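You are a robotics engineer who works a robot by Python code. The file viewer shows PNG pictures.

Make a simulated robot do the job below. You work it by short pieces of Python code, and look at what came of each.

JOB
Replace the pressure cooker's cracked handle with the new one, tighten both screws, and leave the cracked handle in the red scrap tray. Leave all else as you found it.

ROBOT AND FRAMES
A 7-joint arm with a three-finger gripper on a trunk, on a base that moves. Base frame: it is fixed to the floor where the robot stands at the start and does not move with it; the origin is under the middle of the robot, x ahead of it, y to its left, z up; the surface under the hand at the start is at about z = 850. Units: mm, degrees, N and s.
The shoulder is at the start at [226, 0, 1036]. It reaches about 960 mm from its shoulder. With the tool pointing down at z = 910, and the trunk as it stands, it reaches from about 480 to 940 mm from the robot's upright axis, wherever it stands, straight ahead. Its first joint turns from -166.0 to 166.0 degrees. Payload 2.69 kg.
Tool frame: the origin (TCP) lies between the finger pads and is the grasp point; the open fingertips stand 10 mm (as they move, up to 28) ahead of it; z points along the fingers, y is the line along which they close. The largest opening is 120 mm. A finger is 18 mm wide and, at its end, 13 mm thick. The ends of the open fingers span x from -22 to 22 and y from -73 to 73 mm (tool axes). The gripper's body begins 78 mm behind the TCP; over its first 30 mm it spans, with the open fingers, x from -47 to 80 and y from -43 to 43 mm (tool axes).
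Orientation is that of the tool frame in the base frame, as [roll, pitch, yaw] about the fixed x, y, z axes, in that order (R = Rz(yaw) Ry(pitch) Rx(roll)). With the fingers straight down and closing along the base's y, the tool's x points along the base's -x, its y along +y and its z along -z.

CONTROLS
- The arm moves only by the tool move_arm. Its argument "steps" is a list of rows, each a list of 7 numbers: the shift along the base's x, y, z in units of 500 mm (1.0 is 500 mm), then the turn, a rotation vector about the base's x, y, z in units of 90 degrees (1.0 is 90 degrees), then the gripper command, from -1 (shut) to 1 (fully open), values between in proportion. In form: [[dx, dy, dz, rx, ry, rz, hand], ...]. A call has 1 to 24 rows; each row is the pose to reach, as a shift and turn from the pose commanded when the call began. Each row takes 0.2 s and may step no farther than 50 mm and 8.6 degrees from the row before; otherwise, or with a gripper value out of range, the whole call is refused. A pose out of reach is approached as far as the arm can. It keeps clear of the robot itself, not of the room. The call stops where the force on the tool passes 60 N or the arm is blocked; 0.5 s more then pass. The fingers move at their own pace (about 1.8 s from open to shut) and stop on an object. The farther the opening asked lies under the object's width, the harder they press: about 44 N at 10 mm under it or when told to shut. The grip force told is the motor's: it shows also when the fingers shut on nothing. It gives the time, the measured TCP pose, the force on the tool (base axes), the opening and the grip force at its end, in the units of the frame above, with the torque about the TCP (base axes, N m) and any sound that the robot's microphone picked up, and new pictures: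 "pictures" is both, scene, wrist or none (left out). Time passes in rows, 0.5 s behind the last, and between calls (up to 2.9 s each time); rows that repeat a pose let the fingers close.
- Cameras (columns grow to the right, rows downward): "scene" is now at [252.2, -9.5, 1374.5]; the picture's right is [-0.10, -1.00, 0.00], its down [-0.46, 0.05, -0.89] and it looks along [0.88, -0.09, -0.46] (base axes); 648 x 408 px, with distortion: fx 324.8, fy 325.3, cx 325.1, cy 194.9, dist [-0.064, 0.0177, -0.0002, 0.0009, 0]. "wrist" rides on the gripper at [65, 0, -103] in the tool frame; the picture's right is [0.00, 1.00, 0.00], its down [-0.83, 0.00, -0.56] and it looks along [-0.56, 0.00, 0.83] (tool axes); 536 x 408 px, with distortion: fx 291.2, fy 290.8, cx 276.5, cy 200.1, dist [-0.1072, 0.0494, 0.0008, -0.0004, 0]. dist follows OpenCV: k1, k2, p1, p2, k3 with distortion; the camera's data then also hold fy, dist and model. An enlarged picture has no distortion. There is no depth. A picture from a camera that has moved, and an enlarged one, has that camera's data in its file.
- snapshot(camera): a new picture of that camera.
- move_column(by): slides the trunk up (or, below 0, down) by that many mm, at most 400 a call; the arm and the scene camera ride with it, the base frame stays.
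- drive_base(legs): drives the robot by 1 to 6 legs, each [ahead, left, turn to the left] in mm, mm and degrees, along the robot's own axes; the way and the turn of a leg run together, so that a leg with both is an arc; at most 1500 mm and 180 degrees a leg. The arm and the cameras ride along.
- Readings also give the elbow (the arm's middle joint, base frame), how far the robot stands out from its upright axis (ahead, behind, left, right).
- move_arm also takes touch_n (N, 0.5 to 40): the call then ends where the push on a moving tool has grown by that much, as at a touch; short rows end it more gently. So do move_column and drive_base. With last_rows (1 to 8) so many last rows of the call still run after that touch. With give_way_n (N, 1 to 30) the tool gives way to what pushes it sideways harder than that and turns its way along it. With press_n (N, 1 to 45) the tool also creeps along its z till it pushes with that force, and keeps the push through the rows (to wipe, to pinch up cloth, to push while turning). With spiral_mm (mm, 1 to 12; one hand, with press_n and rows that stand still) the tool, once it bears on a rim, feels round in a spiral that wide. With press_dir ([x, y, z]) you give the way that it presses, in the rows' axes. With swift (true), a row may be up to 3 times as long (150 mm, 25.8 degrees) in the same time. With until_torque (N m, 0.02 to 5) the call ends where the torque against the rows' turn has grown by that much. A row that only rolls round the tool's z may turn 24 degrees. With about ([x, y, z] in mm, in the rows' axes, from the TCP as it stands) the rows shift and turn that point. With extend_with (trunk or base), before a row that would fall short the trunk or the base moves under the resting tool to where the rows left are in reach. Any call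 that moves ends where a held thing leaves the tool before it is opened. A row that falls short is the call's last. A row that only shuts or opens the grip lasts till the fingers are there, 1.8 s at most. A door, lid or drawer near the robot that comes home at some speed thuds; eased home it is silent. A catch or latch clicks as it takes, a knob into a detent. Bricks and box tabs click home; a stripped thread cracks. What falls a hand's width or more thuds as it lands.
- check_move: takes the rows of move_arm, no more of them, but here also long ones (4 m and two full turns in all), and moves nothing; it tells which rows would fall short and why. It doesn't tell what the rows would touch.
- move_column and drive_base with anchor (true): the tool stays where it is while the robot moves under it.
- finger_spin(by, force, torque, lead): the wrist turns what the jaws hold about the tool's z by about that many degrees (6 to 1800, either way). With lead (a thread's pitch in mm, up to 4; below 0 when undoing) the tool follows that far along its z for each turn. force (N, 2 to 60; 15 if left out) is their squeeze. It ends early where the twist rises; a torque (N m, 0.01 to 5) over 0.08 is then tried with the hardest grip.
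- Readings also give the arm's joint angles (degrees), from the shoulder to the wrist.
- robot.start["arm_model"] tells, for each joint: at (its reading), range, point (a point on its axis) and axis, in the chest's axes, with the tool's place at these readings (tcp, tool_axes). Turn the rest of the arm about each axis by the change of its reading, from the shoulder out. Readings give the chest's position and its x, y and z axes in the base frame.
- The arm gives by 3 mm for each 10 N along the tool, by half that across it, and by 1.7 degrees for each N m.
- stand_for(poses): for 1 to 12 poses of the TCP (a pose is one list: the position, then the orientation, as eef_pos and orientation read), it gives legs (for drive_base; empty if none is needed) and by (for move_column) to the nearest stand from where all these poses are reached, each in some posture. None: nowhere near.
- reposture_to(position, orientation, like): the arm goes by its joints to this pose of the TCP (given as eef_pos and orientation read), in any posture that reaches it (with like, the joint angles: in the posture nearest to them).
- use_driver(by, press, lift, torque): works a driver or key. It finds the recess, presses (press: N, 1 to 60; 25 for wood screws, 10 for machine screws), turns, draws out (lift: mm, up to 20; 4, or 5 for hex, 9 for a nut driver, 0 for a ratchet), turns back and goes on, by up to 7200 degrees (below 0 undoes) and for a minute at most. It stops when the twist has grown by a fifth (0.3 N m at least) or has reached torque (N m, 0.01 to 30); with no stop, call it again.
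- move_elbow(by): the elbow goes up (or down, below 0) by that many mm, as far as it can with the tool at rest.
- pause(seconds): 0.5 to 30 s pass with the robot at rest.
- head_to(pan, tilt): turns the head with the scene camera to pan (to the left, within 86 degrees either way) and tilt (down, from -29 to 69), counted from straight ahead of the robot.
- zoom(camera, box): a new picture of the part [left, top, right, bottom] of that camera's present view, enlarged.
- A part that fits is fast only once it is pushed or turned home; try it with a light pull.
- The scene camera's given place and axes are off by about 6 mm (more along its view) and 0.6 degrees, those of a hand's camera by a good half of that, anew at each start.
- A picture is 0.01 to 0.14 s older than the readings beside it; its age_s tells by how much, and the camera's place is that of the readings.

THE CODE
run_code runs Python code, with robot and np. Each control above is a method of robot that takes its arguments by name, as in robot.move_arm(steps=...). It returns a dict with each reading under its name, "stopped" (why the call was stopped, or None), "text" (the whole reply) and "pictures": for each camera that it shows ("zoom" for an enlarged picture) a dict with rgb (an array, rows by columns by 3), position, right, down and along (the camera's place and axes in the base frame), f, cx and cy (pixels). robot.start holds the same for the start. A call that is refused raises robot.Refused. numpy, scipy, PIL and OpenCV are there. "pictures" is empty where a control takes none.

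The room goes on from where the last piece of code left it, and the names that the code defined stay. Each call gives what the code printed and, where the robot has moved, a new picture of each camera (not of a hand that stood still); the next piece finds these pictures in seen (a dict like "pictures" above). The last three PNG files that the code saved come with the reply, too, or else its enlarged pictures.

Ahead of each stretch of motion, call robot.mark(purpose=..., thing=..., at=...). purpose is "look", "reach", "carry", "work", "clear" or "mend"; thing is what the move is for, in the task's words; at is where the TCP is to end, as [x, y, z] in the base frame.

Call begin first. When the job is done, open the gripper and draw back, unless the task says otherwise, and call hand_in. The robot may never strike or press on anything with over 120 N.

Request:
begin()

```text
The code runs in /workdir/runs/start0.
t: 0.0
eef_pos: [511.1, 322.3, 1106.2]
orientation: [179.9, 0.0, 179.9]
ft_force: [-0.1, 0.1, 0.1]
wrist_torque: [-0.01, 0.01, 0.0]
grip_width: 120.1
grip_force: 0.2
joint angles: [-101.2, 109.7, 59.8, 97.5, -115.9, -115.2, -7.5]
elbow: [190.7, 333.6, 1174.9]
trunk travel left (down, up): [-613.0, 0.0]
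robot x, y, heading: [1.6, -0.9, 0.1]
stands out: [559.0, 306.0, 408.0, 306.0]
chest position: [125.4, -1.1, 1036.3]
chest axes: [[1.0, 0.0, 0.0], [0.0, 1.0, 0.0], [0.0, 0.0, 1.0]]
head pan, tilt: [-5.7, 27.3]
at 0 s; pictures: scene, wrist
```

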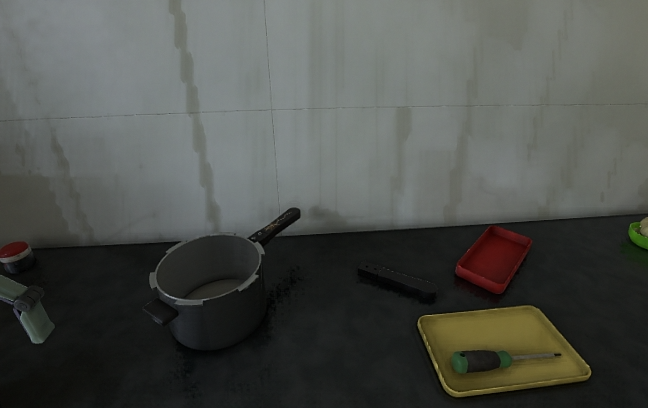

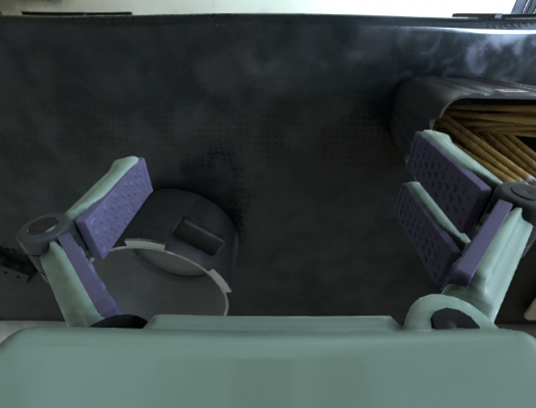

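```python
import pprint
print({k:v for k,v in robot.start.items() if k not in('pictures','text')})
for c,p in robot.start['pictures'].items():
    print(c,{k:v for k,v in p.items() if k!='rgb'})
from PIL import Image
def save(p,name,gamma=1.0):
    a=p['rgb'].astype(float)/255
    Image.fromarray((255*a**gamma).astype(np.uint8)).save(name)
Z={}
for n,b in dict(pot=[130,190,320,360],hand=[235,195,315,255],new=[345,245,450,315]).items():
    r=robot.zoom(camera='scene',box=b)
    Z[n]=r['pictures']['zoom']; save(Z[n],n+'.png',0.6)
    print({k:v for k,v in Z[n].items() if k!='rgb'},Z[n]['rgb'].shape)
```

```text
{'stopped': None, 't': 0.0, 'eef_pos': [511.1, 322.3, 1106.2], 'orientation': [179.9, 0.0, 179.9], 'ft_force': [-0.1, 0.1, 0.1], 'wrist_torque': [-0.01, 0.01, 0.0], 'grip_width': 120.1, 'grip_force': 0.2, 'joint angles': [-101.2, 109.7, 59.8, 97.5, -115.9, -115.2, -7.5], 'elbow': [190.7, 333.6, 1174.9], 'trunk travel left (down, up)': [-613.0, 0.0], 'robot x, y, heading': [1.6, -0.9, 0.1], 'stands out': [559.0, 306.0, 408.0, 306.0], 'chest position': [125.4, -1.1, 1036.3], 'chest axes': [[1.0, 0.0, 0.0], [0.0, 1.0, 0.0], [0.0, 0.0, 1.0]], 'head pan, tilt': [-5.7, 27.3], 'arm_model': {'at': [-101.23, 109.66, 59.82, 97.53, -115.91, -115.16, -7.54], 'range': [[-164.0, 164.0], [-66.0, 124.0], [-147.0, 147.0], [2.0, 147.0], [-164.0, 164.0], [-115.0, 115.0], [-172.0, 172.0]], 'point': [[100.0, 0.0, 100.0], [100.0, 0.0, 0.0], [80.2, 99.8, 36.3], [65.0, 332.6, 137.8], [166.0, 351.3, 200.8], [385.7, 322.2, 304.9], [385.7, 322.2, 234.9]], 'axis': [[0.0, 0.0, -1.0], [0.9808, 0.1948, 0.0], [-0.1835, 0.9237, 0.3364], [0.4365, 0.3832, -0.814], [0.8973, -0.1186, 0.4253], [-0.131, -0.9914, 0.0], [0.0001, 0.0, -1.0]], 'slides': [False, False, False, False, False, False, False], 'tcp':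 [385.7, 322.3, 69.5], 'tool_axes': [[-1.0, -0.0002, -0.0001], [-0.0002, 1.0, 0.0], [0.0001, 0.0, -1.0]]}}
scene {'position': array([ 252.2,   -9.5, 1374.5]), 'right': array([-0.099 , -0.9951,  0.    ]), 'down': array([-0.4557,  0.0454, -0.889 ]), 'along': array([ 0.8846, -0.088 , -0.458 ]), 'f': 324.8, 'cx': 325.1, 'cy': 194.9, 'fy': 325.3, 'dist': array([-0.064 ,  0.0177, -0.0002,  0.0009,  0.    ]), 'model': 'radial', 'age_s': 0.042}
wrist {'position': array([ 447.5,  322.9, 1208.9]), 'right': array([-0.0047,  1.    , -0.0019]), 'down': array([0.8312, 0.005 , 0.5561]), 'along': array([ 0.5561,  0.001 , -0.8312]), 'f': 291.2, 'cx': 276.5, 'cy': 200.1, 'fy': 290.8, 'dist': array([-0.1072,  0.0494,  0.0008, -0.0004,  0.    ]), 'model': 'radial', 'age_s': 0.028}
{'position': array([ 252.2,   -9.5, 1374.5]), 'right': array([-0.099 , -0.9951,  0.    ]), 'down': array([-0.4557,  0.0454, -0.889 ]), 'along': array([ 0.8846, -0.088 , -0.458 ]), 'f': 757.6, 'cx': 566.2, 'cy': 11.5, 'age_s': 0.042} (411, 648, 3)
{'position': array([ 252.2,   -9.5, 1374.5]), 'right': array([-0.099 , -0.9951,  0.    ]), 'down': array([-0.4557,  0.0454, -0.889 ]), 'along': array([ 0.8846, -0.088 , -0.458 ]), 'f': 2207.2, 'cx': 667.0, 'cy': -0.7, 'age_s': 0.042} (411, 648, 3)
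{'position': array([ 252.2,   -9.5, 1374.5]), 'right': array([-0.099 , -0.9951,  0.    ]), 'down': array([-0.4557,  0.0454, -0.889 ]), 'along': array([ 0.8846, -0.088 , -0.458 ]), 'f': 1855.7, 'cx': -95.9, 'cy': -286.5, 'age_s': 0.042} (411, 648, 3)
at 0 s; pictures: pot.png, hand.png, new.png
```

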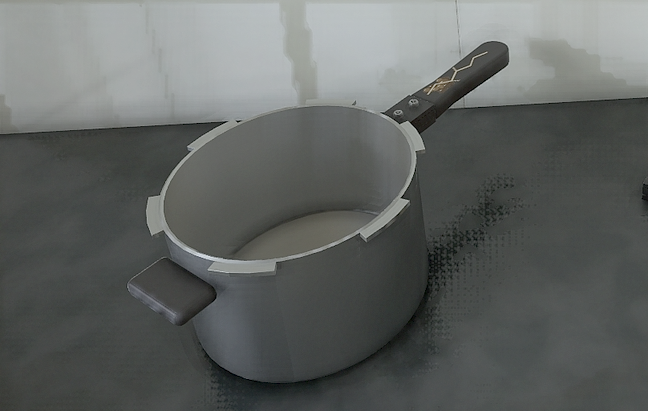

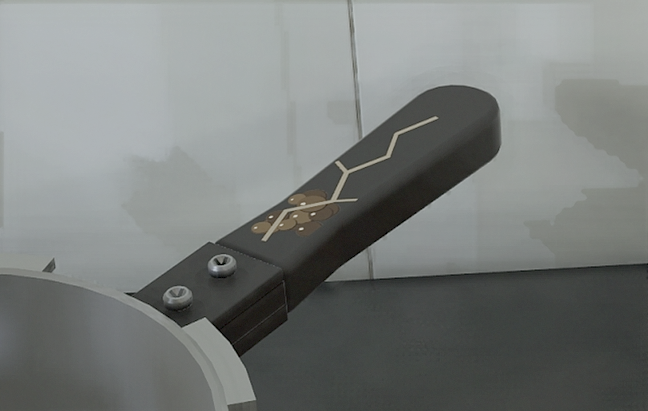

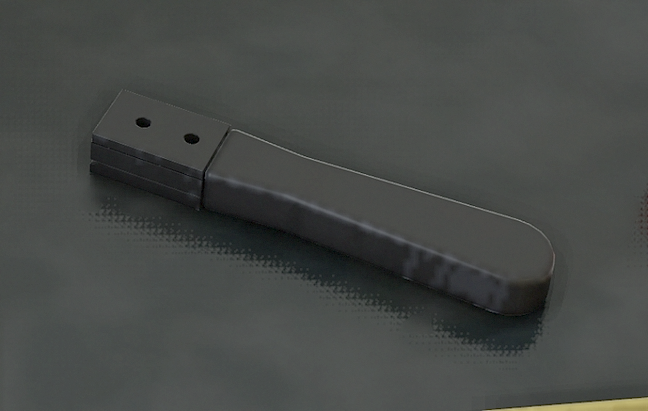

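```python
for n,b in dict(drv=[440,325,580,395],trays=[405,215,605,405],scr=[244,226,276,248]).items():
    r=robot.zoom(camera='scene',box=b)
    Z[n]=r['pictures']['zoom']; save(Z[n],n+'.png',0.6)
    print({k:v for k,v in Z[n].items() if k!='rgb'},Z[n]['rgb'].shape)
```

```text
{'position': array([ 252.2,   -9.5, 1374.5]), 'right': array([-0.099 , -0.9951,  0.    ]), 'down': array([-0.4557,  0.0454, -0.889 ]), 'along': array([ 0.8846, -0.088 , -0.458 ]), 'f': 1397.8, 'cx': -502.6, 'cy': -530.6, 'age_s': 0.042} (411, 648, 3)
{'position': array([ 252.2,   -9.5, 1374.5]), 'right': array([-0.099 , -0.9951,  0.    ]), 'down': array([-0.4557,  0.0454, -0.889 ]), 'along': array([ 0.8846, -0.088 , -0.458 ]), 'f': 663.0, 'cx': -58.8, 'cy': -41.2, 'age_s': 0.042} (411, 648, 3)
{'position': array([ 252.2,   -9.5, 1374.5]), 'right': array([-0.099 , -0.9951,  0.    ]), 'down': array([-0.4557,  0.0454, -0.889 ]), 'along': array([ 0.8846, -0.088 , -0.458 ]), 'f': 4697.2, 'cx': 1270.2, 'cy': -405.6, 'age_s': 0.042} (411, 648, 3)
at 0 s; pictures: drv.png, trays.png, scr.png
```

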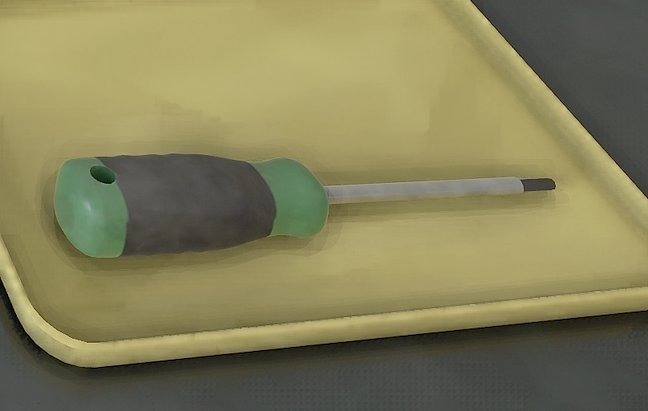

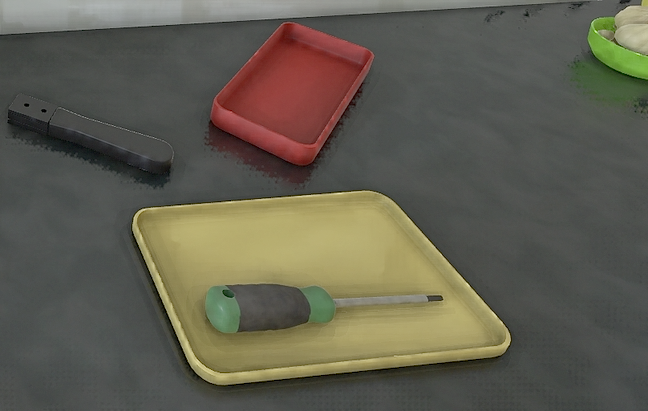

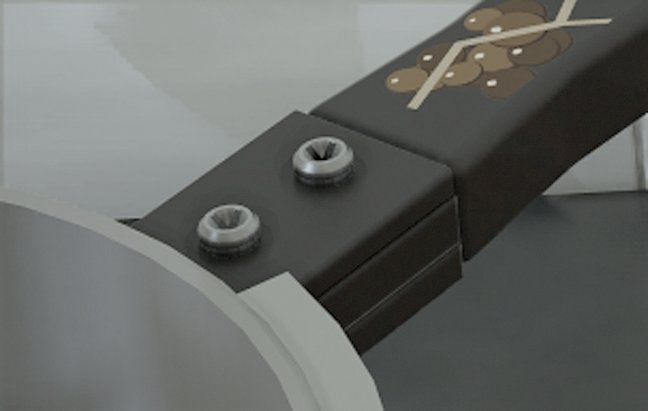

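```python
import cv2
from scipy.spatial.transform import Rotation as Rot
np.set_printoptions(precision=2,suppress=True,linewidth=150)
def ray(p,u,v):
    if p.get('dist') is not None and np.any(p['dist']):
        K=np.array([[p['f'],0,p['cx']],[0,p.get('fy',p['f']),p['cy']],[0,0,1]])
        x,y=cv2.undistortPointsIter(np.array([[[u,v]]],float),K,np.array(p['dist'],float),None,None,(3,50,1e-9))[0,0]
    else:
        x=(u-p['cx'])/p['f']; y=(v-p['cy'])/p.get('fy',p['f'])
    d=np.array(p['along'])+x*np.array(p['right'])+y*np.array(p['down'])
    return np.array(p['position'],float),d/np.linalg.norm(d)
def onz(p,u,v,z):
    o,d=ray(p,u,v); return o+d*(z-o[2])/d[2]
def proj(p,P):
    q=np.array(P,float)-np.array(p['position'])
    x=q@p['right']/(q@p['along']); y=q@p['down']/(q@p['along'])
    if p.get('dist') is not None and np.any(p['dist']):
        k1,k2,p1,p2,k3=p['dist']; r2=x*x+y*y; s=1+k1*r2+k2*r2*r2+k3*r2**3
        x,y=x*s+2*p1*x*y+p2*(r2+2*x*x), y*s+p1*(r2+2*y*y)+2*p2*x*y
    return np.array([p['f']*x+p['cx'],p.get('fy',p['f'])*y+p['cy']])
def tri(obs):
    A=np.zeros((3,3));b=np.zeros(3)
    for p,u,v in obs:
        o,d=ray(p,u,v);M=np.eye(3)-np.outer(d,d);A+=M;b+=M@o
    X=np.linalg.solve(A,b)
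    return X,[np.linalg.norm(np.cross(X-ray(p,u,v)[0],ray(p,u,v)[1])) for p,u,v in obs]
S0=robot.start['pictures']['scene'];W0=robot.start['pictures']['wrist']
print('drv butt',onz(Z['drv'],55,205,868),'tip',onz(Z['drv'],555,184,862),'neck',onz(Z['drv'],327,194,866))
print('drv width',onz(Z['drv'],170,154,868),onz(Z['drv'],170,254,868))
for uv in [(122,90),(92,134),(205,170),(231,124),(143,122),(191,138),(553,255)]: print('new',uv,onz(Z['new'],*uv,870))
for uv in [(90,171),(200,210),(510,316)]: print('newb',uv,onz(Z['new'],*uv,850))
for uv in [(284,20),(377,52),(312,152),(208,103)]: print('red',onz(Z['trays'],*uv,875))
for uv in [(130,210),(380,190),(515,345),(210,382)]: print('yel',onz(Z['trays'],*uv,860))
for z in (950,970,990):
  print(z,[onz(Z['pot'],*uv,z) for uv in [(161,205),(416,160),(320,104),(250,261)]])
  print(' screws',onz(Z['scr'],228,218,z),onz(Z['scr'],323,150,z),onz(Z['hand'],480,92,z))
print('pot base',[onz(Z['pot'],*uv,850) for uv in [(280,383),(205,352),(425,290)]])
r=robot.zoom(camera='wrist',box=[80,170,260,320]);Z['w0']=r['pictures']['zoom'];save(Z['w0'],'w0.png',0.6)
r=robot.zoom(camera='wrist',box=[0,220,100,310]);Z['w1']=r['pictures']['zoom'];save(Z['w1'],'w1.png',0.6)
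r=robot.zoom(camera='scene',box=[535,345,570,367]);Z['tip']=r['pictures']['zoom'];save(Z['tip'],'tip.png',0.6)
```

```text
drv butt [ 583.34 -261.74  868.  ] tip [ 576.12 -468.76  862.  ] neck [ 578.5  -372.02  866.  ]
drv width [ 600.17 -318.25  868.  ] [ 559.79 -296.01  868.  ]
new (122, 90) [ 869.04 -164.11  870.  ]
new (92, 134) [ 842.28 -146.04  870.  ]
new (205, 170) [ 816.16 -187.08  870.  ]
new (231, 124) [ 842.78 -204.67  870.  ]
new (143, 122) [ 847.65 -168.57  870.  ]
new (191, 138) [ 835.79 -186.06  870.  ]
new (553, 255) [ 756.41 -306.76  870.  ]
newb (90, 171) [ 842.66 -146.2   850.  ]
newb (200, 210) [ 815.17 -186.27  850.  ]
newb (510, 316) [ 746.97 -289.21  850.  ]
red [ 984.11 -562.88  875.  ]
red [ 899.5  -639.87  875.  ]
red [ 737.34 -449.27  875.  ]
red [ 824.01 -376.5   875.  ]
yel [ 694.8  -238.76  860.  ]
yel [ 694.45 -499.05  860.  ]
yel [ 533.47 -496.02  860.  ]
yel [ 529.95 -241.53  860.  ]
950 [array([761.03, 272.95, 950.  ]), array([799.33,  69.85, 950.  ]), array([897.43, 171.02, 950.  ]), array([690.88, 184.03, 950.  ])]
 screws [875.71  92.8  950.  ] [893.42  79.47 950.  ] [1001.08  -11.03  950.  ]
970 [array([737.06, 259.64, 970.  ]), array([773.55,  66.11, 970.  ]), array([867.03, 162.51, 970.  ]), array([670.21, 174.91, 970.  ])]
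 screws [846.33  87.98 970.  ] [863.21  75.28 970.  ] [965.8  -10.96 970.  ]
990 [array([713.09, 246.34, 990.  ]), array([747.78,  62.37, 990.  ]), array([836.63, 154.01, 990.  ]), array([649.54, 165.79, 990.  ])]
 screws [816.96  83.16 990.  ] [833.    71.09 990.  ] [930.52 -10.89 990.  ]
pot base [array([662.06, 172.49, 850.  ]), array([696.84, 239.33, 850.  ]), array([743.77,  66.79, 850.  ])]
at 0 s; pictures: w0.png, w1.png, tip.png
```

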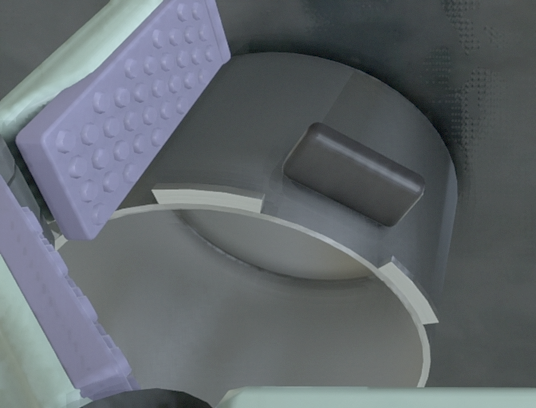

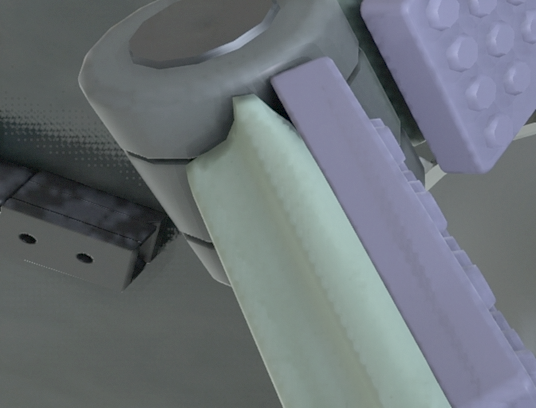

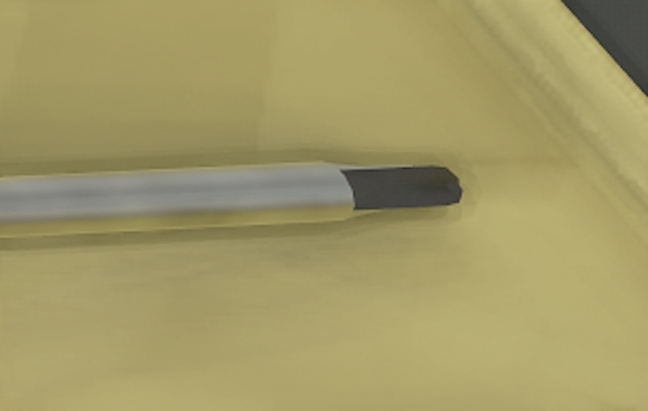

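```python
print('edge',[onz(W0,u,v,850) for u,v in [(100,17),(270,14),(450,17)]])
print('wall',[onz(S0,u,v,850) for u,v in [(100,245),(330,233),(560,219)]])
# lug corners
print(tri([(Z['pot'],208,270),(Z['w0'],265,194)]))
print(tri([(Z['pot'],275,271),(Z['w0'],152,190)]))
print(tri([(Z['pot'],152,235),(Z['w0'],393,257)]))
print(tri([(Z['pot'],148,197),(Z['w0'],438,321)]))
print('holes',tri([(Z['new'],143,122),(Z['w1'],85,258)]),tri([(Z['new'],191,138),(Z['w1'],27,238)]))
print(robot.stand_for(poses=[[840,80,1150,180,0,90],[580,-312,876,180,0,90],[860,-505,885,180,0,140],[900,30,980,180,0,140]])['text'])
```

```text
edge [array([448.7 , 130.46, 850.  ]), array([448.22, 315.32, 850.  ]), array([446.78, 510.62, 850.  ])]
wall [array([1024.92,  542.83,  850.  ]), array([1026.22, -100.64,  850.  ]), array([1026.19, -832.41,  850.  ])]
(array([662.94, 201.01, 972.02]), [np.float64(0.38276949851694), np.float64(0.3827694985170244)])
(array([659.58, 154.67, 971.65]), [np.float64(1.688534709210502), np.float64(1.688534709210456)])
(array([698.32, 250.99, 974.67]), [np.float64(0.23593454054312574), np.float64(0.2359345405428915)])
(array([738.17, 267.98, 977.4 ]), [np.float64(0.2943031747265781), np.float64(0.2943031747265837)])
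holes (array([ 868.1 , -174.16,  851.68]), [np.float64(0.7509438326496854), np.float64(0.7509438326499006)]) (array([ 855.8 , -192.26,  851.68]), [np.float64(0.7793863310598815), np.float64(0.7793863310599103)])
legs: [[75.0, -75.0, 0.0], [0.0, 0.0, -15.0]]
by: 0.0
at 0 s; pictures: scene, wrist
```

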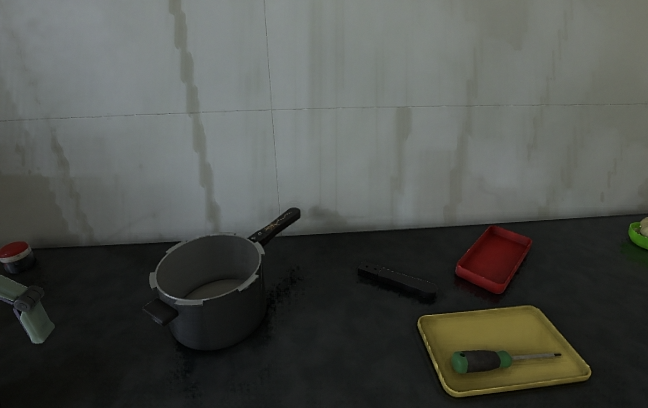

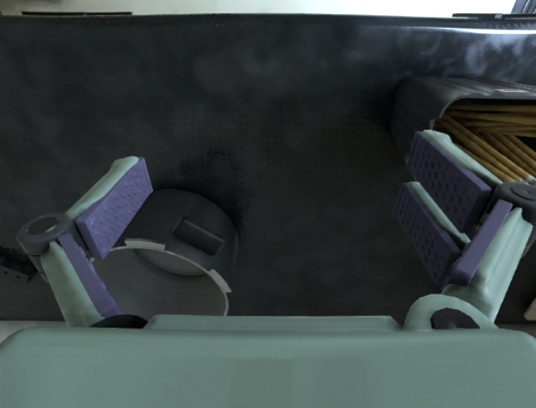

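```python
def Rm(o): return Rot.from_euler('xyz',o,degrees=True)
def Rdown(yaw):  # tool x along azimuth yaw, fingers down
    return Rot.from_euler('xyz',[180,0,yaw],degrees=True)
st={'p':np.array(robot.start['eef_pos']),'R':Rm(robot.start['orientation']),'g':1.0}
LOG=[]
def show(r):
    print({k:r.get(k) for k in ['t','stopped','eef_pos','orientation','ft_force','wrist_torque','grip_width','grip_force','joint angles','elbow']})
def sync(r):
    st['p']=np.array(r['eef_pos']);st['R']=Rm(r['orientation']);st['r']=r
robot.mark(purpose='reach',thing='stand for the cooker and the screwdriver',at=[601,232,1106])
r=robot.drive_base(legs=[[90,-90,0]]);print(r['text']);sync(r)
S1=r['pictures']['scene']
```

```text
t: 1.7
eef_pos: [602.3, 231.5, 1105.2]
orientation: [179.9, 0.0, 179.9]
ft_force: [0.4, 0.2, 0.3]
wrist_torque: [0.01, 0.0, -0.01]
grip_width: 120.1
grip_force: 0.0
joint angles: [-101.2, 109.7, 59.8, 97.5, -115.9, -115.2, -7.5]
elbow: [282.6, 242.7, 1174.1]
trunk travel left (down, up): [-613.0, 0.0]
robot x, y, heading: [90.9, -94.0, -0.2]
stands out: [559.0, 306.0, 408.0, 306.0]
chest position: [216.6, -90.6, 1035.9]
chest axes: [[1.0, -0.0002, -0.0001], [0.0002, 1.0, 0.0001], [0.0001, -0.0001, 1.0]]
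head pan, tilt: [-5.7, 27.3]
at 2 s; pictures: scene, wrist
```

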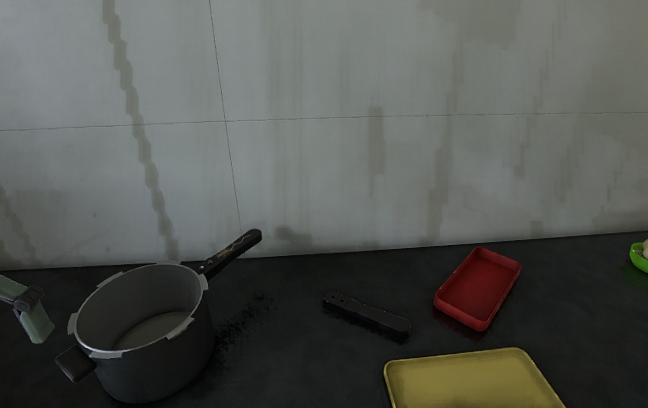

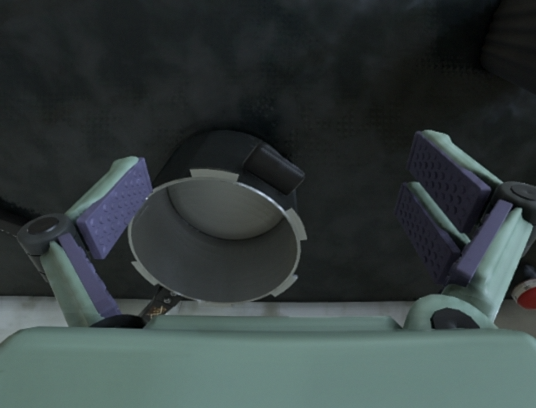

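```python
def zoom(cam,box,name=None,gamma=0.6):
    r=robot.zoom(camera=cam,box=[int(round(b)) for b in box]);p=r['pictures']['zoom']
    p['eef']=(st['p'].copy(),st['R'])
    if name: Z[name]=p; save(p,name+'.png',gamma)
    return p
zoom('wrist',[135,275,195,320],'w1scr')
zoom('wrist',[110,130,330,315],'w1pot')
robot.mark(purpose='look',thing='work area',at=list(st['p']))
r=robot.head_to(pan=0,tilt=46);sync(r);S2=r['pictures']['scene']
print({k:v for k,v in S2.items() if k!='rgb'})
c=proj(S2,[850,80,972]);print(c)
zoom('scene',[c[0]-20,c[1]-14,c[0]+20,c[1]+12],'s2scr')
```

```text
{'position': array([ 330.8,  -90.7, 1344.5]), 'right': array([-0., -1.,  0.]), 'down': array([-0.72,  0.  , -0.69]), 'along': array([ 0.69, -0.  , -0.72]), 'f': 324.8, 'cx': 325.1, 'cy': 194.9, 'fy': 325.3, 'dist': array([-0.06,  0.02, -0.  ,  0.  ,  0.  ]), 'model': 'radial', 'age_s': 0.037}
[237.45 135.49]
at 3 s; pictures: scene, wrist, w1scr.png, w1pot.png, s2scr.png
```

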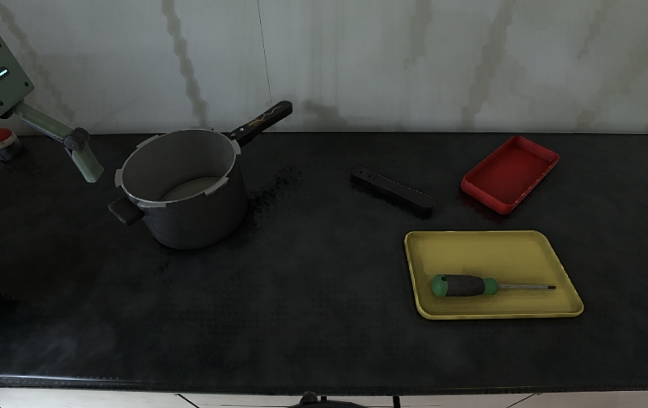

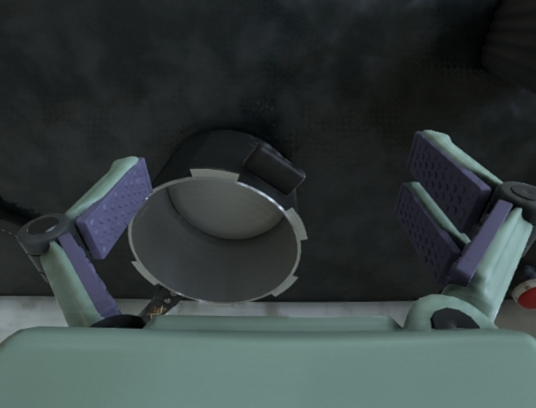

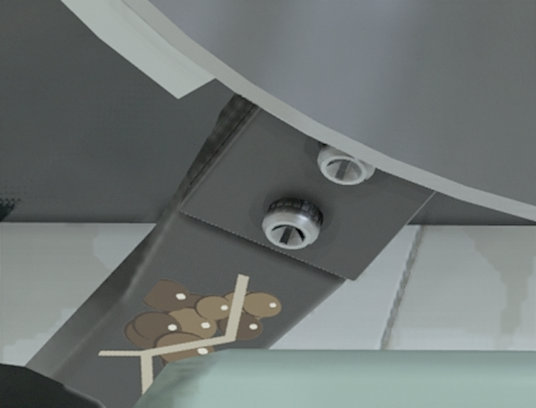

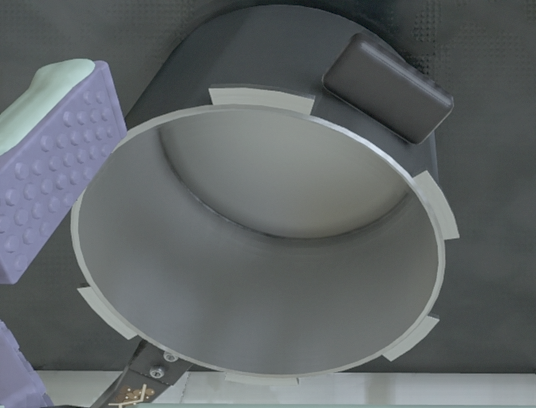

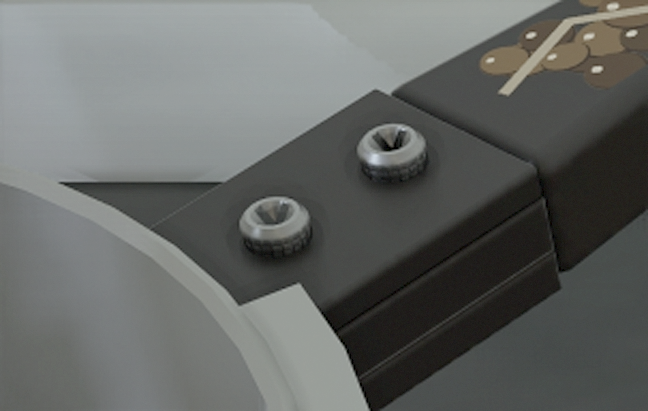

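```python
zoom('scene',[420,255,570,320],'s2drv')
zoom('scene',[340,158,445,225],'s2new')
zoom('scene',[100,90,305,255],'s2pot')
print(tri([(Z['s2scr'],274,211),(Z['w1scr'],346,169)]),tri([(Z['s2scr'],391,138),(Z['w1scr'],289,235)]))
print(tri([(Z['s2scr'],274,211),(Z['scr'],228,217)]),tri([(Z['s2scr'],391,138),(Z['scr'],322,150)]))
```

```text
(array([862.29,  92.56, 960.84]), [np.float64(4.203529177261645), np.float64(4.203529177261759)]) (array([879.89,  79.68, 960.37]), [np.float64(4.407232089559373), np.float64(4.407232089559214)])
(array([857.95,  90.03, 965.65]), [np.float64(2.8247523895618722), np.float64(2.8247523895622826)]) (array([875.16,  77.27, 965.51]), [np.float64(2.8751383701043776), np.float64(2.875138370104354)])
at 3 s; pictures: s2drv.png, s2new.png, s2pot.png
```

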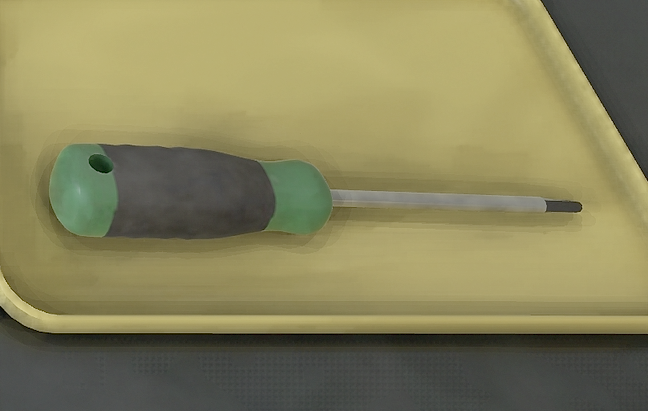

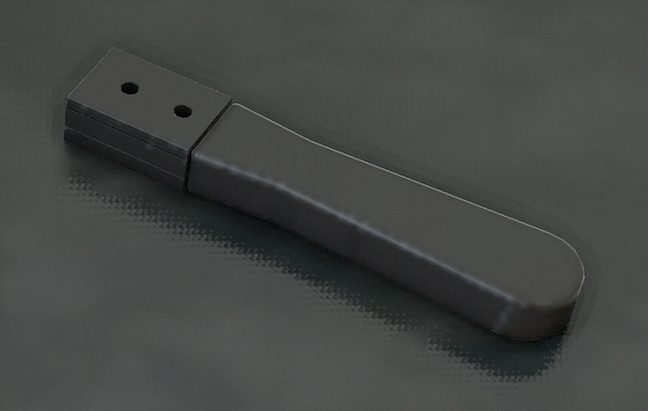

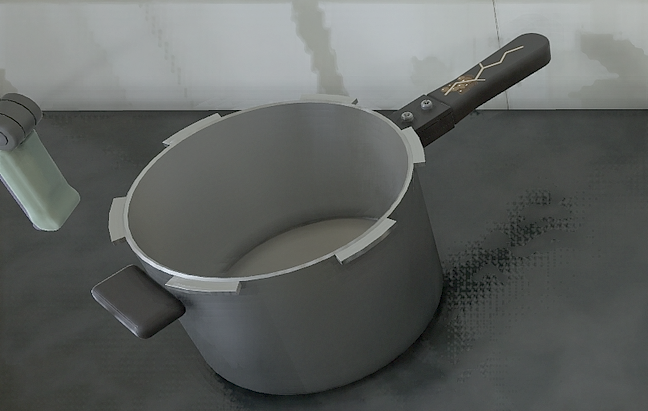

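```python
p=Z['s2drv']
print('butt',onz(p,50,188,870),'neck',onz(p,332,198,868),'tip',onz(p,582,206,866),'w',onz(p,160,146,870),onz(p,160,238,870))
print(tri([(p,582,206),(Z['drv'],555,184)]),tri([(p,100,163),(Z['drv'],102,174)]))
from scipy.spatial.transform import Slerp
from scipy.interpolate import CubicSpline,PchipInterpolator
def gcmd(w): return float(np.clip(w/60-1,-1,1))
def rows_from(poses,p0=None,R0=None):
    p0=st['cp'] if p0 is None else p0; R0=st['cR'] if R0 is None else R0
    return [list(map(float,np.r_[(np.array(p)-p0)/500,(R*R0.inv()).as_rotvec(degrees=True)/90,g])) for p,R,g in poses]
def path(way,v=42,w=7.5,ease=True,nmin=1):
    """way: list of (p,R,g). smooth path from the commanded pose; returns poses"""
    pts=[(st['cp'],st['cR'],st['g'])]+[(np.array(p,float),R,g) for p,R,g in way]
    L=[0]
    for a,b in zip(pts[:-1],pts[1:]):
        L.append(L[-1]+max(np.linalg.norm(b[0]-a[0])/v,np.degrees((b[1]*a[1].inv()).magnitude())/w,1e-3))
    P=PchipInterpolator(L,np.array([q[0] for q in pts])) if len(pts)>2 else (lambda s: pts[0][0]+(pts[1][0]-pts[0][0])*s/L[-1])
    S=Slerp(L,Rot.concatenate([q[1] for q in pts]))
    n=max(nmin,int(np.ceil(L[-1])))
    while True:
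        u=np.arange(0,n+1)/n
        if ease and n>2:
            vel=np.minimum(1,np.minimum(np.arange(n)+1,n-np.arange(n))/2.0); u=np.r_[0,np.cumsum(vel)]/vel.sum()
        s=np.clip(u*L[-1],0,L[-1])
        out=[(np.array(P(t)),S(t),float(np.interp(t,L,[q[2] for q in pts]))) for t in s]
        ok=all(np.linalg.norm(b[0]-a[0])<=min(v*1.15,49) and np.degrees((b[1]*a[1].inv()).magnitude())<=min(w*1.12,8.5) for a,b in zip(out[:-1],out[1:]))
        if ok: return out[1:]
        n+=1
def run(poses,quiet=False,**kw):
    for i in range(0,len(poses),24):
        ch=poses[i:i+24]
        r=robot.move_arm(steps=rows_from(ch),**kw); sync(r); st['g']=ch[-1][2]
        if r['stopped'] or any(k in kw for k in('press_n','give_way_n')):
            st['cp']=st['p'].copy();st['cR']=st['R']
        else: st['cp']=ch[-1][0].copy();st['cR']=ch[-1][1]
        if r['stopped']: break
    if not quiet: print(r['text'])
    return r
def chk(poses):
    if len(poses)>24: poses=[poses[int(i)] for i in np.linspace(0,len(poses)-1,24)]
    print(robot.check_move(steps=rows_from(poses))['text'])
st['cp']=st['p'].copy();st['cR']=st['R']
pp=path([([590,-150,1060],Rdown(120),gcmd(80)),([580,-312,960],Rdown(89),gcmd(70))])
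print(len(pp));chk(pp)
```

```text
butt [ 585.96 -263.03  870.  ] neck [ 582.73 -372.96  868.  ] tip [ 580.36 -470.51  866.  ] w [ 604.36 -311.38  870.  ] [ 565.15 -300.08  870.  ]
(array([ 610.44, -516.86,  807.98]), [np.float64(0.3392488005579417), np.float64(0.33924880055786993)]) (array([ 602.16, -291.02,  858.27]), [np.float64(1.4488056795904845), np.float64(1.4488056795905784)])
14
every row is in reach
at 3 s; pictures: scene, wrist
```

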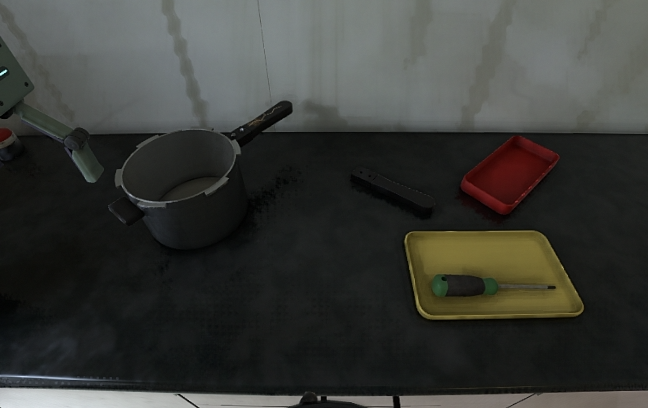

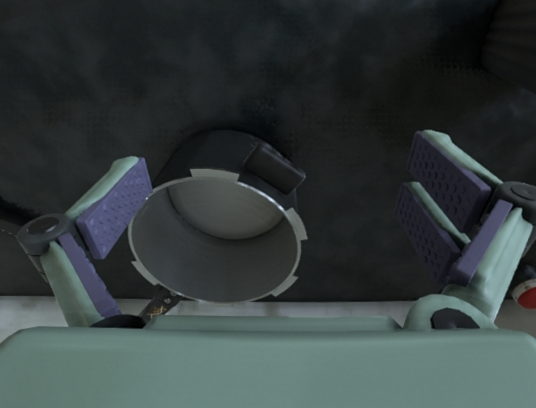

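```python
robot.mark(purpose='reach',thing='screwdriver',at=[582,-312,876])
r=run(pp,pictures='both')
V={}
def keep(r,name):
    for c in r['pictures']:
        r['pictures'][c]['eef']=(st['p'].copy(),st['R']); V[name+c[0]]=r['pictures'][c]
keep(r,'a')
zoom('wrist',[190,70,370,300],'w2drv')
```

```text
t: 6.5
eef_pos: [577.9, -309.9, 959.2]
orientation: [179.9, -0.1, 89.2]
ft_force: [-0.3, -0.3, -0.2]
wrist_torque: [-0.01, 0.0, 0.0]
grip_width: 70.6
grip_force: 0.2
joint angles: [-29.3, 108.4, 70.5, 128.3, -116.4, -93.1, -12.3]
elbow: [624.7, 45.6, 1158.7]
joints allow a turn about the tool's z of: [190.0, -160.0]
trunk travel left (down, up): [-613.0, 0.0]
robot x, y, heading: [91.3, -94.4, -0.2]
stands out: [607.0, 306.0, 306.0, 306.0]
chest position: [216.9, -90.9, 1035.4]
chest axes: [[1.0, -0.0001, 0.0], [0.0001, 1.0, 0.0], [0.0, 0.0, 1.0]]
head pan, tilt: [0.0, 46.1]
at 6 s; pictures: scene, wrist, w2drv.png
```

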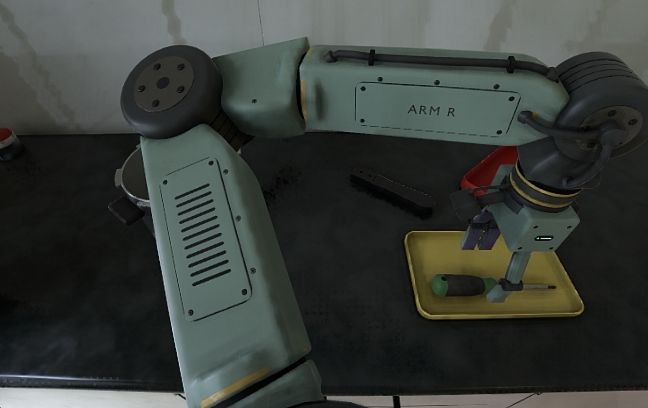

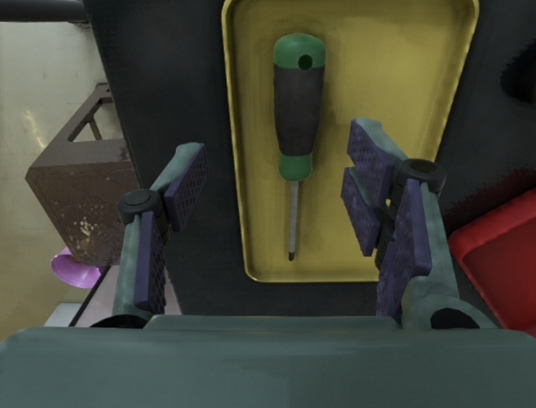

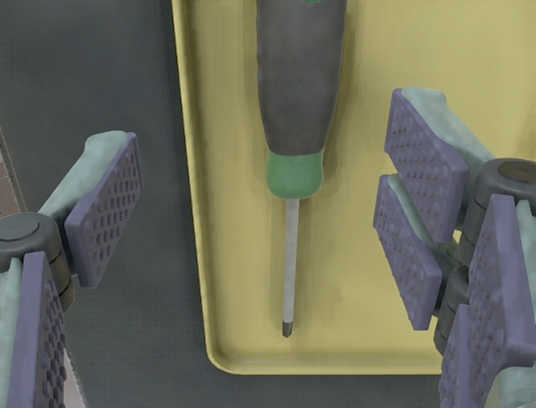

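```python
r=robot.snapshot(camera='wrist');print({k:v for k,v in r.items() if k not in('pictures','text')})
W=r['pictures']['wrist']
print({k:v for k,v in W.items() if k!='rgb'})
p=zoom('wrist',[240,20,360,120],'w2butt')
q=Z['w2drv']
for z in (866,870,874):
    print(z,'butt',onz(W,300,33,z),'neck',onz(q,293,199,z),'tip',onz(q,287,337,z),'w',onz(W,274,75,z),onz(W,325,75,z))
print(tri([(q,287,337),(Z['s2drv'],582,206)]),tri([(W,305,62),(Z['s2drv'],100,163)]),tri([(q,293,199),(Z['s2drv'],332,198)]))
# finger pad corners in tool frame
def tool_ray(p,u,v):
    o,d=ray(p,u,v);P,R=p['eef'];return R.inv().apply(o-P),R.inv().apply(d)
def on_tool(p,u,v,ax,val):
    o,d=tool_ray(p,u,v);return o+d*(val-o[ax])/d[ax]
print('cam in tool',tool_ray(q,q['cx'],q['cy']))
for uv in [(393,90),(385,148),(381,176),(373,224),(455,170),(443,247),(428,278),(415,329)]: print(uv,on_tool(q,*uv,1,35.3))
for uv in [(138,134),(143,187),(79,227),(96,287)]: print(uv,on_tool(q,*uv,1,-35.3))
```

```text
{'stopped': None, 'taken': ''}
{'position': array([ 578.1, -244.8, 1063.2]), 'right': array([ 1.  , -0.01,  0.  ]), 'down': array([-0.01, -0.83,  0.56]), 'along': array([-0.  , -0.56, -0.83]), 'f': 291.2, 'cx': 276.5, 'cy': 200.1, 'fy': 290.8, 'dist': array([-0.11,  0.05,  0.  , -0.  ,  0.  ]), 'model': 'radial', 'age_s': 0.031}
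866 butt [ 592.35 -255.2   866.  ] neck [ 591.56 -358.67  866.  ] tip [ 590.6  -445.88  866.  ] w [ 576.37 -279.66  866.  ] [ 609.19 -279.71  866.  ]
870 butt [ 592.06 -254.99  870.  ] neck [ 591.29 -356.36  870.  ] tip [ 590.35 -441.8   870.  ] w [ 576.4  -278.95  870.  ] [ 608.56 -279.    870.  ]
874 butt [ 591.77 -254.78  874.  ] neck [ 591.02 -354.05  874.  ] tip [ 590.1  -437.72  874.  ] w [ 576.44 -278.24  874.  ] [ 607.93 -278.3   874.  ]
(array([ 595.28, -492.16,  829.08]), [np.float64(6.388733558411174), np.float64(6.38873355841089)]) (array([ 591.47, -274.37,  884.27]), [np.float64(5.7852629096200285), np.float64(5.785262909620106)]) (array([ 593.  , -378.35,  845.55]), [np.float64(6.810570920126706), np.float64(6.810570920126703)])
cam in tool (array([  65.28,   -0.53, -103.89]), array([-0.56,  0.  ,  0.83]))
(393, 90) [21.55 35.3  30.94]
(385, 148) [ 4.94 35.3  29.97]
(381, 176) [-3.91 35.3  29.61]
(373, 224) [-21.36  35.3   30.27]
(455, 170) [ 23.42  35.3  -20.56]
(443, 247) [  8.21  35.3  -23.69]
(428, 278) [ -2.34  35.3  -20.29]
(415, 329) [-17.67  35.3  -20.  ]
(138, 134) [  8.93 -35.3   29.65]
(143, 187) [ -6.63 -35.3   26.93]
(79, 227) [ 12.22 -35.3  -23.37]
(96, 287) [ -3.93 -35.3  -21.94]
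at 6 s; pictures: w2butt.png
```

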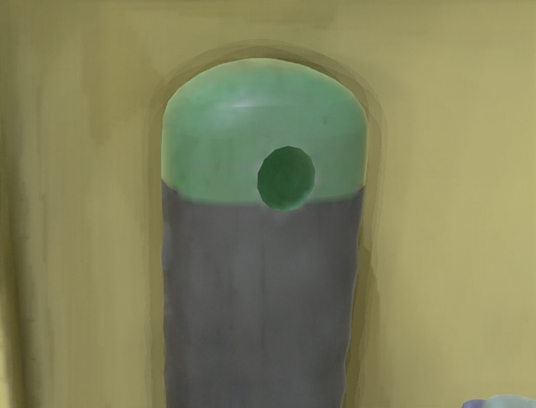

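```python
pp=path([([592,-301,915],Rdown(89.3),gcmd(60))],v=25)
r=run(pp,pictures='both');keep(r,'b')
zoom('wrist',[210,190,350,320],'w3tip')
```

```text
t: 7.3
eef_pos: [591.4, -300.5, 915.5]
orientation: [179.9, 0.0, 89.2]
ft_force: [-0.7, -1.1, 0.0]
wrist_torque: [0.0, 0.02, 0.01]
grip_width: 60.3
grip_force: 0.0
joint angles: [-31.0, 104.4, 76.1, 130.7, -109.9, -90.8, -11.0]
elbow: [630.7, 58.9, 1134.7]
joints allow a turn about the tool's z of: [190.0, -170.0]
trunk travel left (down, up): [-613.0, 0.0]
robot x, y, heading: [91.3, -94.4, -0.2]
stands out: [609.0, 306.0, 306.0, 306.0]
chest position: [216.9, -90.9, 1035.4]
chest axes: [[1.0, -0.0001, 0.0], [0.0001, 1.0, 0.0], [0.0, 0.0, 1.0]]
head pan, tilt: [0.0, 46.1]
at 7 s; pictures: scene, wrist, w3tip.png
```

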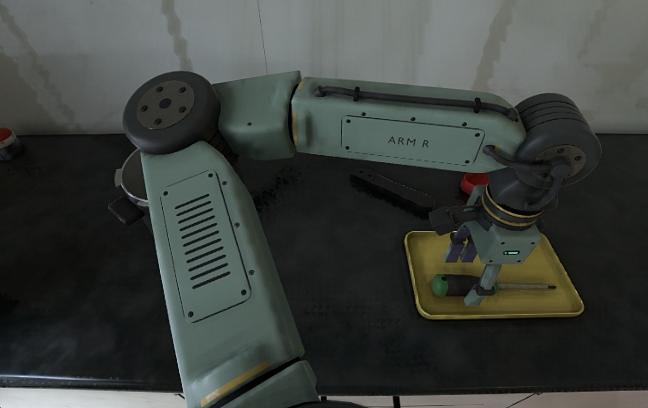

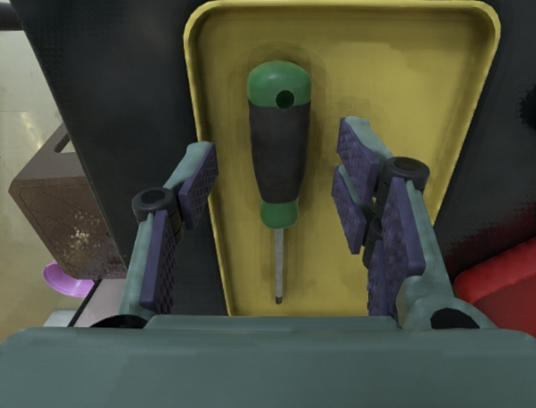

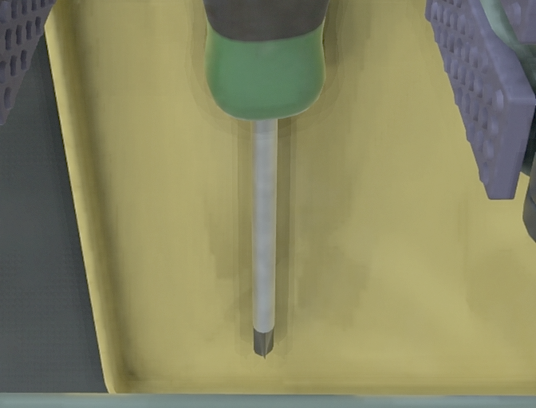

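```python
p=zoom('wrist',[230,50,330,130],'w3butt')
print('tip',tri([(Z['w2drv'],287,337),(Z['w3tip'],265,357)]))
print('hole',tri([(Z['w2butt'],286,178),(V['bw'],285,99.5)]))
print('tipband',tri([(Z['w2drv'],287.5,322),(Z['w3tip'],264,331)]))
for z in (862,866,870):
  print(z,onz(Z['w3tip'],265,357,z),onz(Z['w2drv'],287,337,z),onz(V['bw'],279,61,z),onz(Z['w2butt'],262,58,z))
```

```text
tip (array([ 591.67, -459.41,  852.82]), [np.float64(0.239751676731747), np.float64(0.23975167673171532)])
hole (array([ 594.76, -269.71,  882.64]), [np.float64(0.18942817207823712), np.float64(0.1894281720783535)])
tipband (array([ 591.53, -446.38,  853.85]), [np.float64(0.1190920308094597), np.float64(0.11909203080957385)])
862 [ 591.89 -447.05  862.  ] [ 590.86 -449.96  862.  ] [ 592.35 -255.89  862.  ] [ 591.9  -255.34  862.  ]
866 [ 591.88 -441.61  866.  ] [ 590.6  -445.88  866.  ] [ 592.33 -255.36  866.  ] [ 591.63 -255.13  866.  ]
870 [ 591.87 -436.17  870.  ] [ 590.35 -441.8   870.  ] [ 592.31 -254.84  870.  ] [ 591.35 -254.92  870.  ]
at 7 s; pictures: w3butt.png
```

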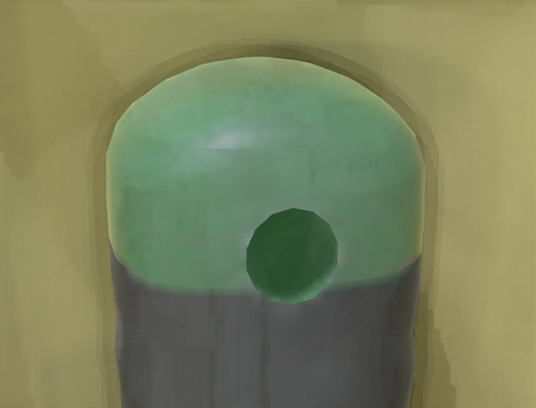

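```python
pp=path([([592,-299,883],Rdown(89.5),gcmd(48))],v=14)
r=run(pp,touch_n=5,pictures='none',quiet=True);show(r)
if not r['stopped']:
    r=run([(st['cp'],st['cR'],gcmd(29))],pictures='both');keep(r,'c')
```

```text
{'t': 9.1, 'stopped': None, 'eef_pos': [590.6, -298.4, 883.7], 'orientation': [180.0, 0.0, 89.7], 'ft_force': [-0.2, 0.0, -0.2], 'wrist_torque': [0.01, -0.02, -0.01], 'grip_width': 47.4, 'grip_force': 0.2, 'joint angles': [-31.2, 103.2, 80.4, 132.4, -106.2, -88.1, -11.9], 'elbow': [631.0, 60.6, 1119.0]}
t: 9.9
eef_pos: [590.6, -298.3, 883.6]
orientation: [180.0, 0.0, 89.7]
ft_force: [1.0, -0.7, 0.2]
mean force: [-0.08, -0.24, 0.12]
wrist_torque: [-0.01, -0.01, 0.0]
grip_width: 33.1
grip_force: 17.0
joint angles: [-31.2, 103.2, 80.4, 132.4, -106.2, -88.1, -11.9]
elbow: [631.0, 60.6, 1119.0]
joints allow a turn about the tool's z of: [180.0, -160.0]
trunk travel left (down, up): [-613.0, 0.0]
robot x, y, heading: [91.3, -94.4, -0.2]
stands out: [610.0, 306.0, 306.0, 306.0]
chest position: [216.6, -89.5, 1034.8]
chest axes: [[1.0, -0.0001, 0.0], [0.0001, 1.0, 0.0], [0.0, 0.0, 1.0]]
head pan, tilt: [0.0, 46.1]
at 10 s; pictures: scene, wrist
```

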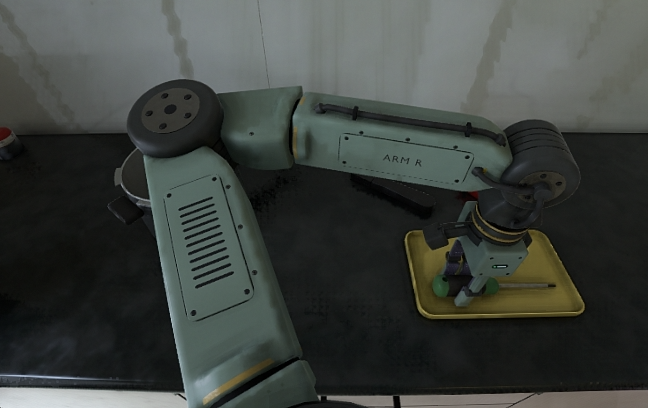

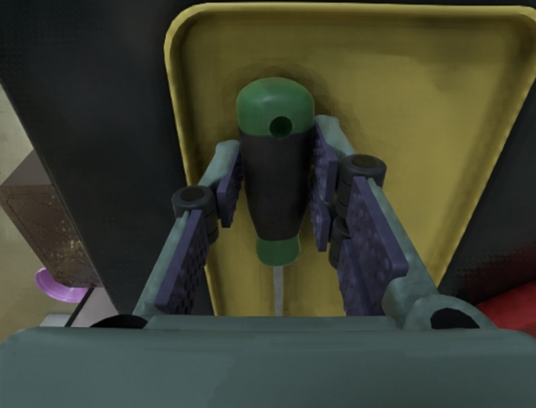

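```python
from scipy.optimize import least_squares
def fitcirc(P):
    P=np.array(P)[:,:2]
    s=least_squares(lambda c:np.linalg.norm(P-c[:2],axis=1)-c[2],[*P.mean(0),90]);return s.x,np.abs(s.fun).max()
for z in (970,975,980):
    print(z,fitcirc([onz(Z['w1pot'],*uv,z) for uv in [(78,225),(140,130),(260,110),(380,153),(438,250),(400,335),(280,372),(160,340),(95,275)]]),
      fitcirc([onz(Z['w0'],*uv,z) for uv in [(120,216),(180,209),(270,218),(340,250),(400,302),(423,365)]]))
print(tri([(Z['w0'],152,190),(Z['w1pot'],209,89)]),tri([(Z['w0'],265,194),(Z['w1pot'],315,97)]),tri([(Z['w0'],393,257),(Z['w1pot'],427,170)]),tri([(Z['w0'],438,321),(Z['w1pot'],458,237)]))
def pivot_pose(az,lean,phi,tipP,Ld=160,zc=16):
    a=np.array([np.cos(np.radians(az)),np.sin(np.radians(az)),0])  # tool x azimuth; tip lies toward -a
    R=Rdown(az)*Rot.from_euler('y',lean,degrees=True)
    d=-a*np.cos(np.radians(phi))+np.array([0,0,-1])*np.sin(np.radians(phi))
    piv=np.array(tipP)-Ld*d
    return piv-R.apply([0,0,zc]),R
C=np.array([772,170,0.])
for az in (90,60,30):
    a=np.array([np.cos(np.radians(az)),np.sin(np.radians(az)),0])
    w=C-a*92
    p1,R1=pivot_pose(az,56,60,w+a*25+[0,0,1000]); p2,R2=pivot_pose(az,56,60,w+[0,0,920]); p3,R3=pivot_pose(az,0,90,w+[0,0,945])
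    print(az,p1,p2,p3,R1.apply([0,0,1]))
    chk(path([(st['cp']+[0,0,60],st['cR'],st['g']),(p1,R1,st['g']),(p2,R2,st['g']),(p3,R3,st['g'])]))
```

```text
970 (array([765.  , 163.39,  92.2 ]), np.float64(1.1020192096550971)) (array([766.67, 163.43,  93.05]), np.float64(1.3858368587457477))
975 (array([760.24, 164.8 ,  90.27]), np.float64(1.0788772686447459)) (array([759.99, 166.77,  91.1 ]), np.float64(1.3568323194981247))
980 (array([755.47, 166.22,  88.33]), np.float64(1.0557353264704687)) (array([753.31, 170.1 ,  89.15]), np.float64(1.3278277830397514))
(array([664.92, 151.01, 968.04]), [np.float64(0.23039803353713398), np.float64(0.2303980335372009)]) (array([671.1 , 196.38, 963.49]), [np.float64(0.1348215812928204), np.float64(0.13482158129249924)]) (array([710.71, 247.74, 963.23]), [np.float64(0.4321410332173548), np.float64(0.4321410332172886)]) (array([751.44, 265.38, 966.36]), [np.float64(0.07064710314050943), np.float64(0.07064710314076045)])
90 [ 772.    169.74 1147.51] [ 772.    144.74 1067.51] [ 772.   78. 1121.] [ 0.    0.83 -0.56]
would fall short: row 8, 9, 10, 11, 12, 13, 14, 15, 16, 17, 18 (row 8: joint 2, 6 at its end (1 is at the shoulder); short by 24.0 mm and 2.0 degrees; another posture of the arm reaches the last pose; with extend_with the robot looks for a place from which the rows are in reach)
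60 [ 771.87  169.77 1147.51] [ 759.37  148.12 1067.51] [ 726.     90.33 1121.  ] [ 0.41  0.72 -0.56]
would fall short: row 11, 12, 13, 14, 15 (row 11: the arm would meet the robot's body; short by 63.0 mm and 6.0 degrees; another posture of the arm reaches the last pose; with extend_with the robot looks for a place from which the rows are in reach)
30 [ 771.77  169.87 1147.51] [ 750.12  157.37 1067.51] [ 692.33  124.   1121.  ] [ 0.72  0.41 -0.56]
every row is in reach
at 10 s; pictures: scene, wrist
```

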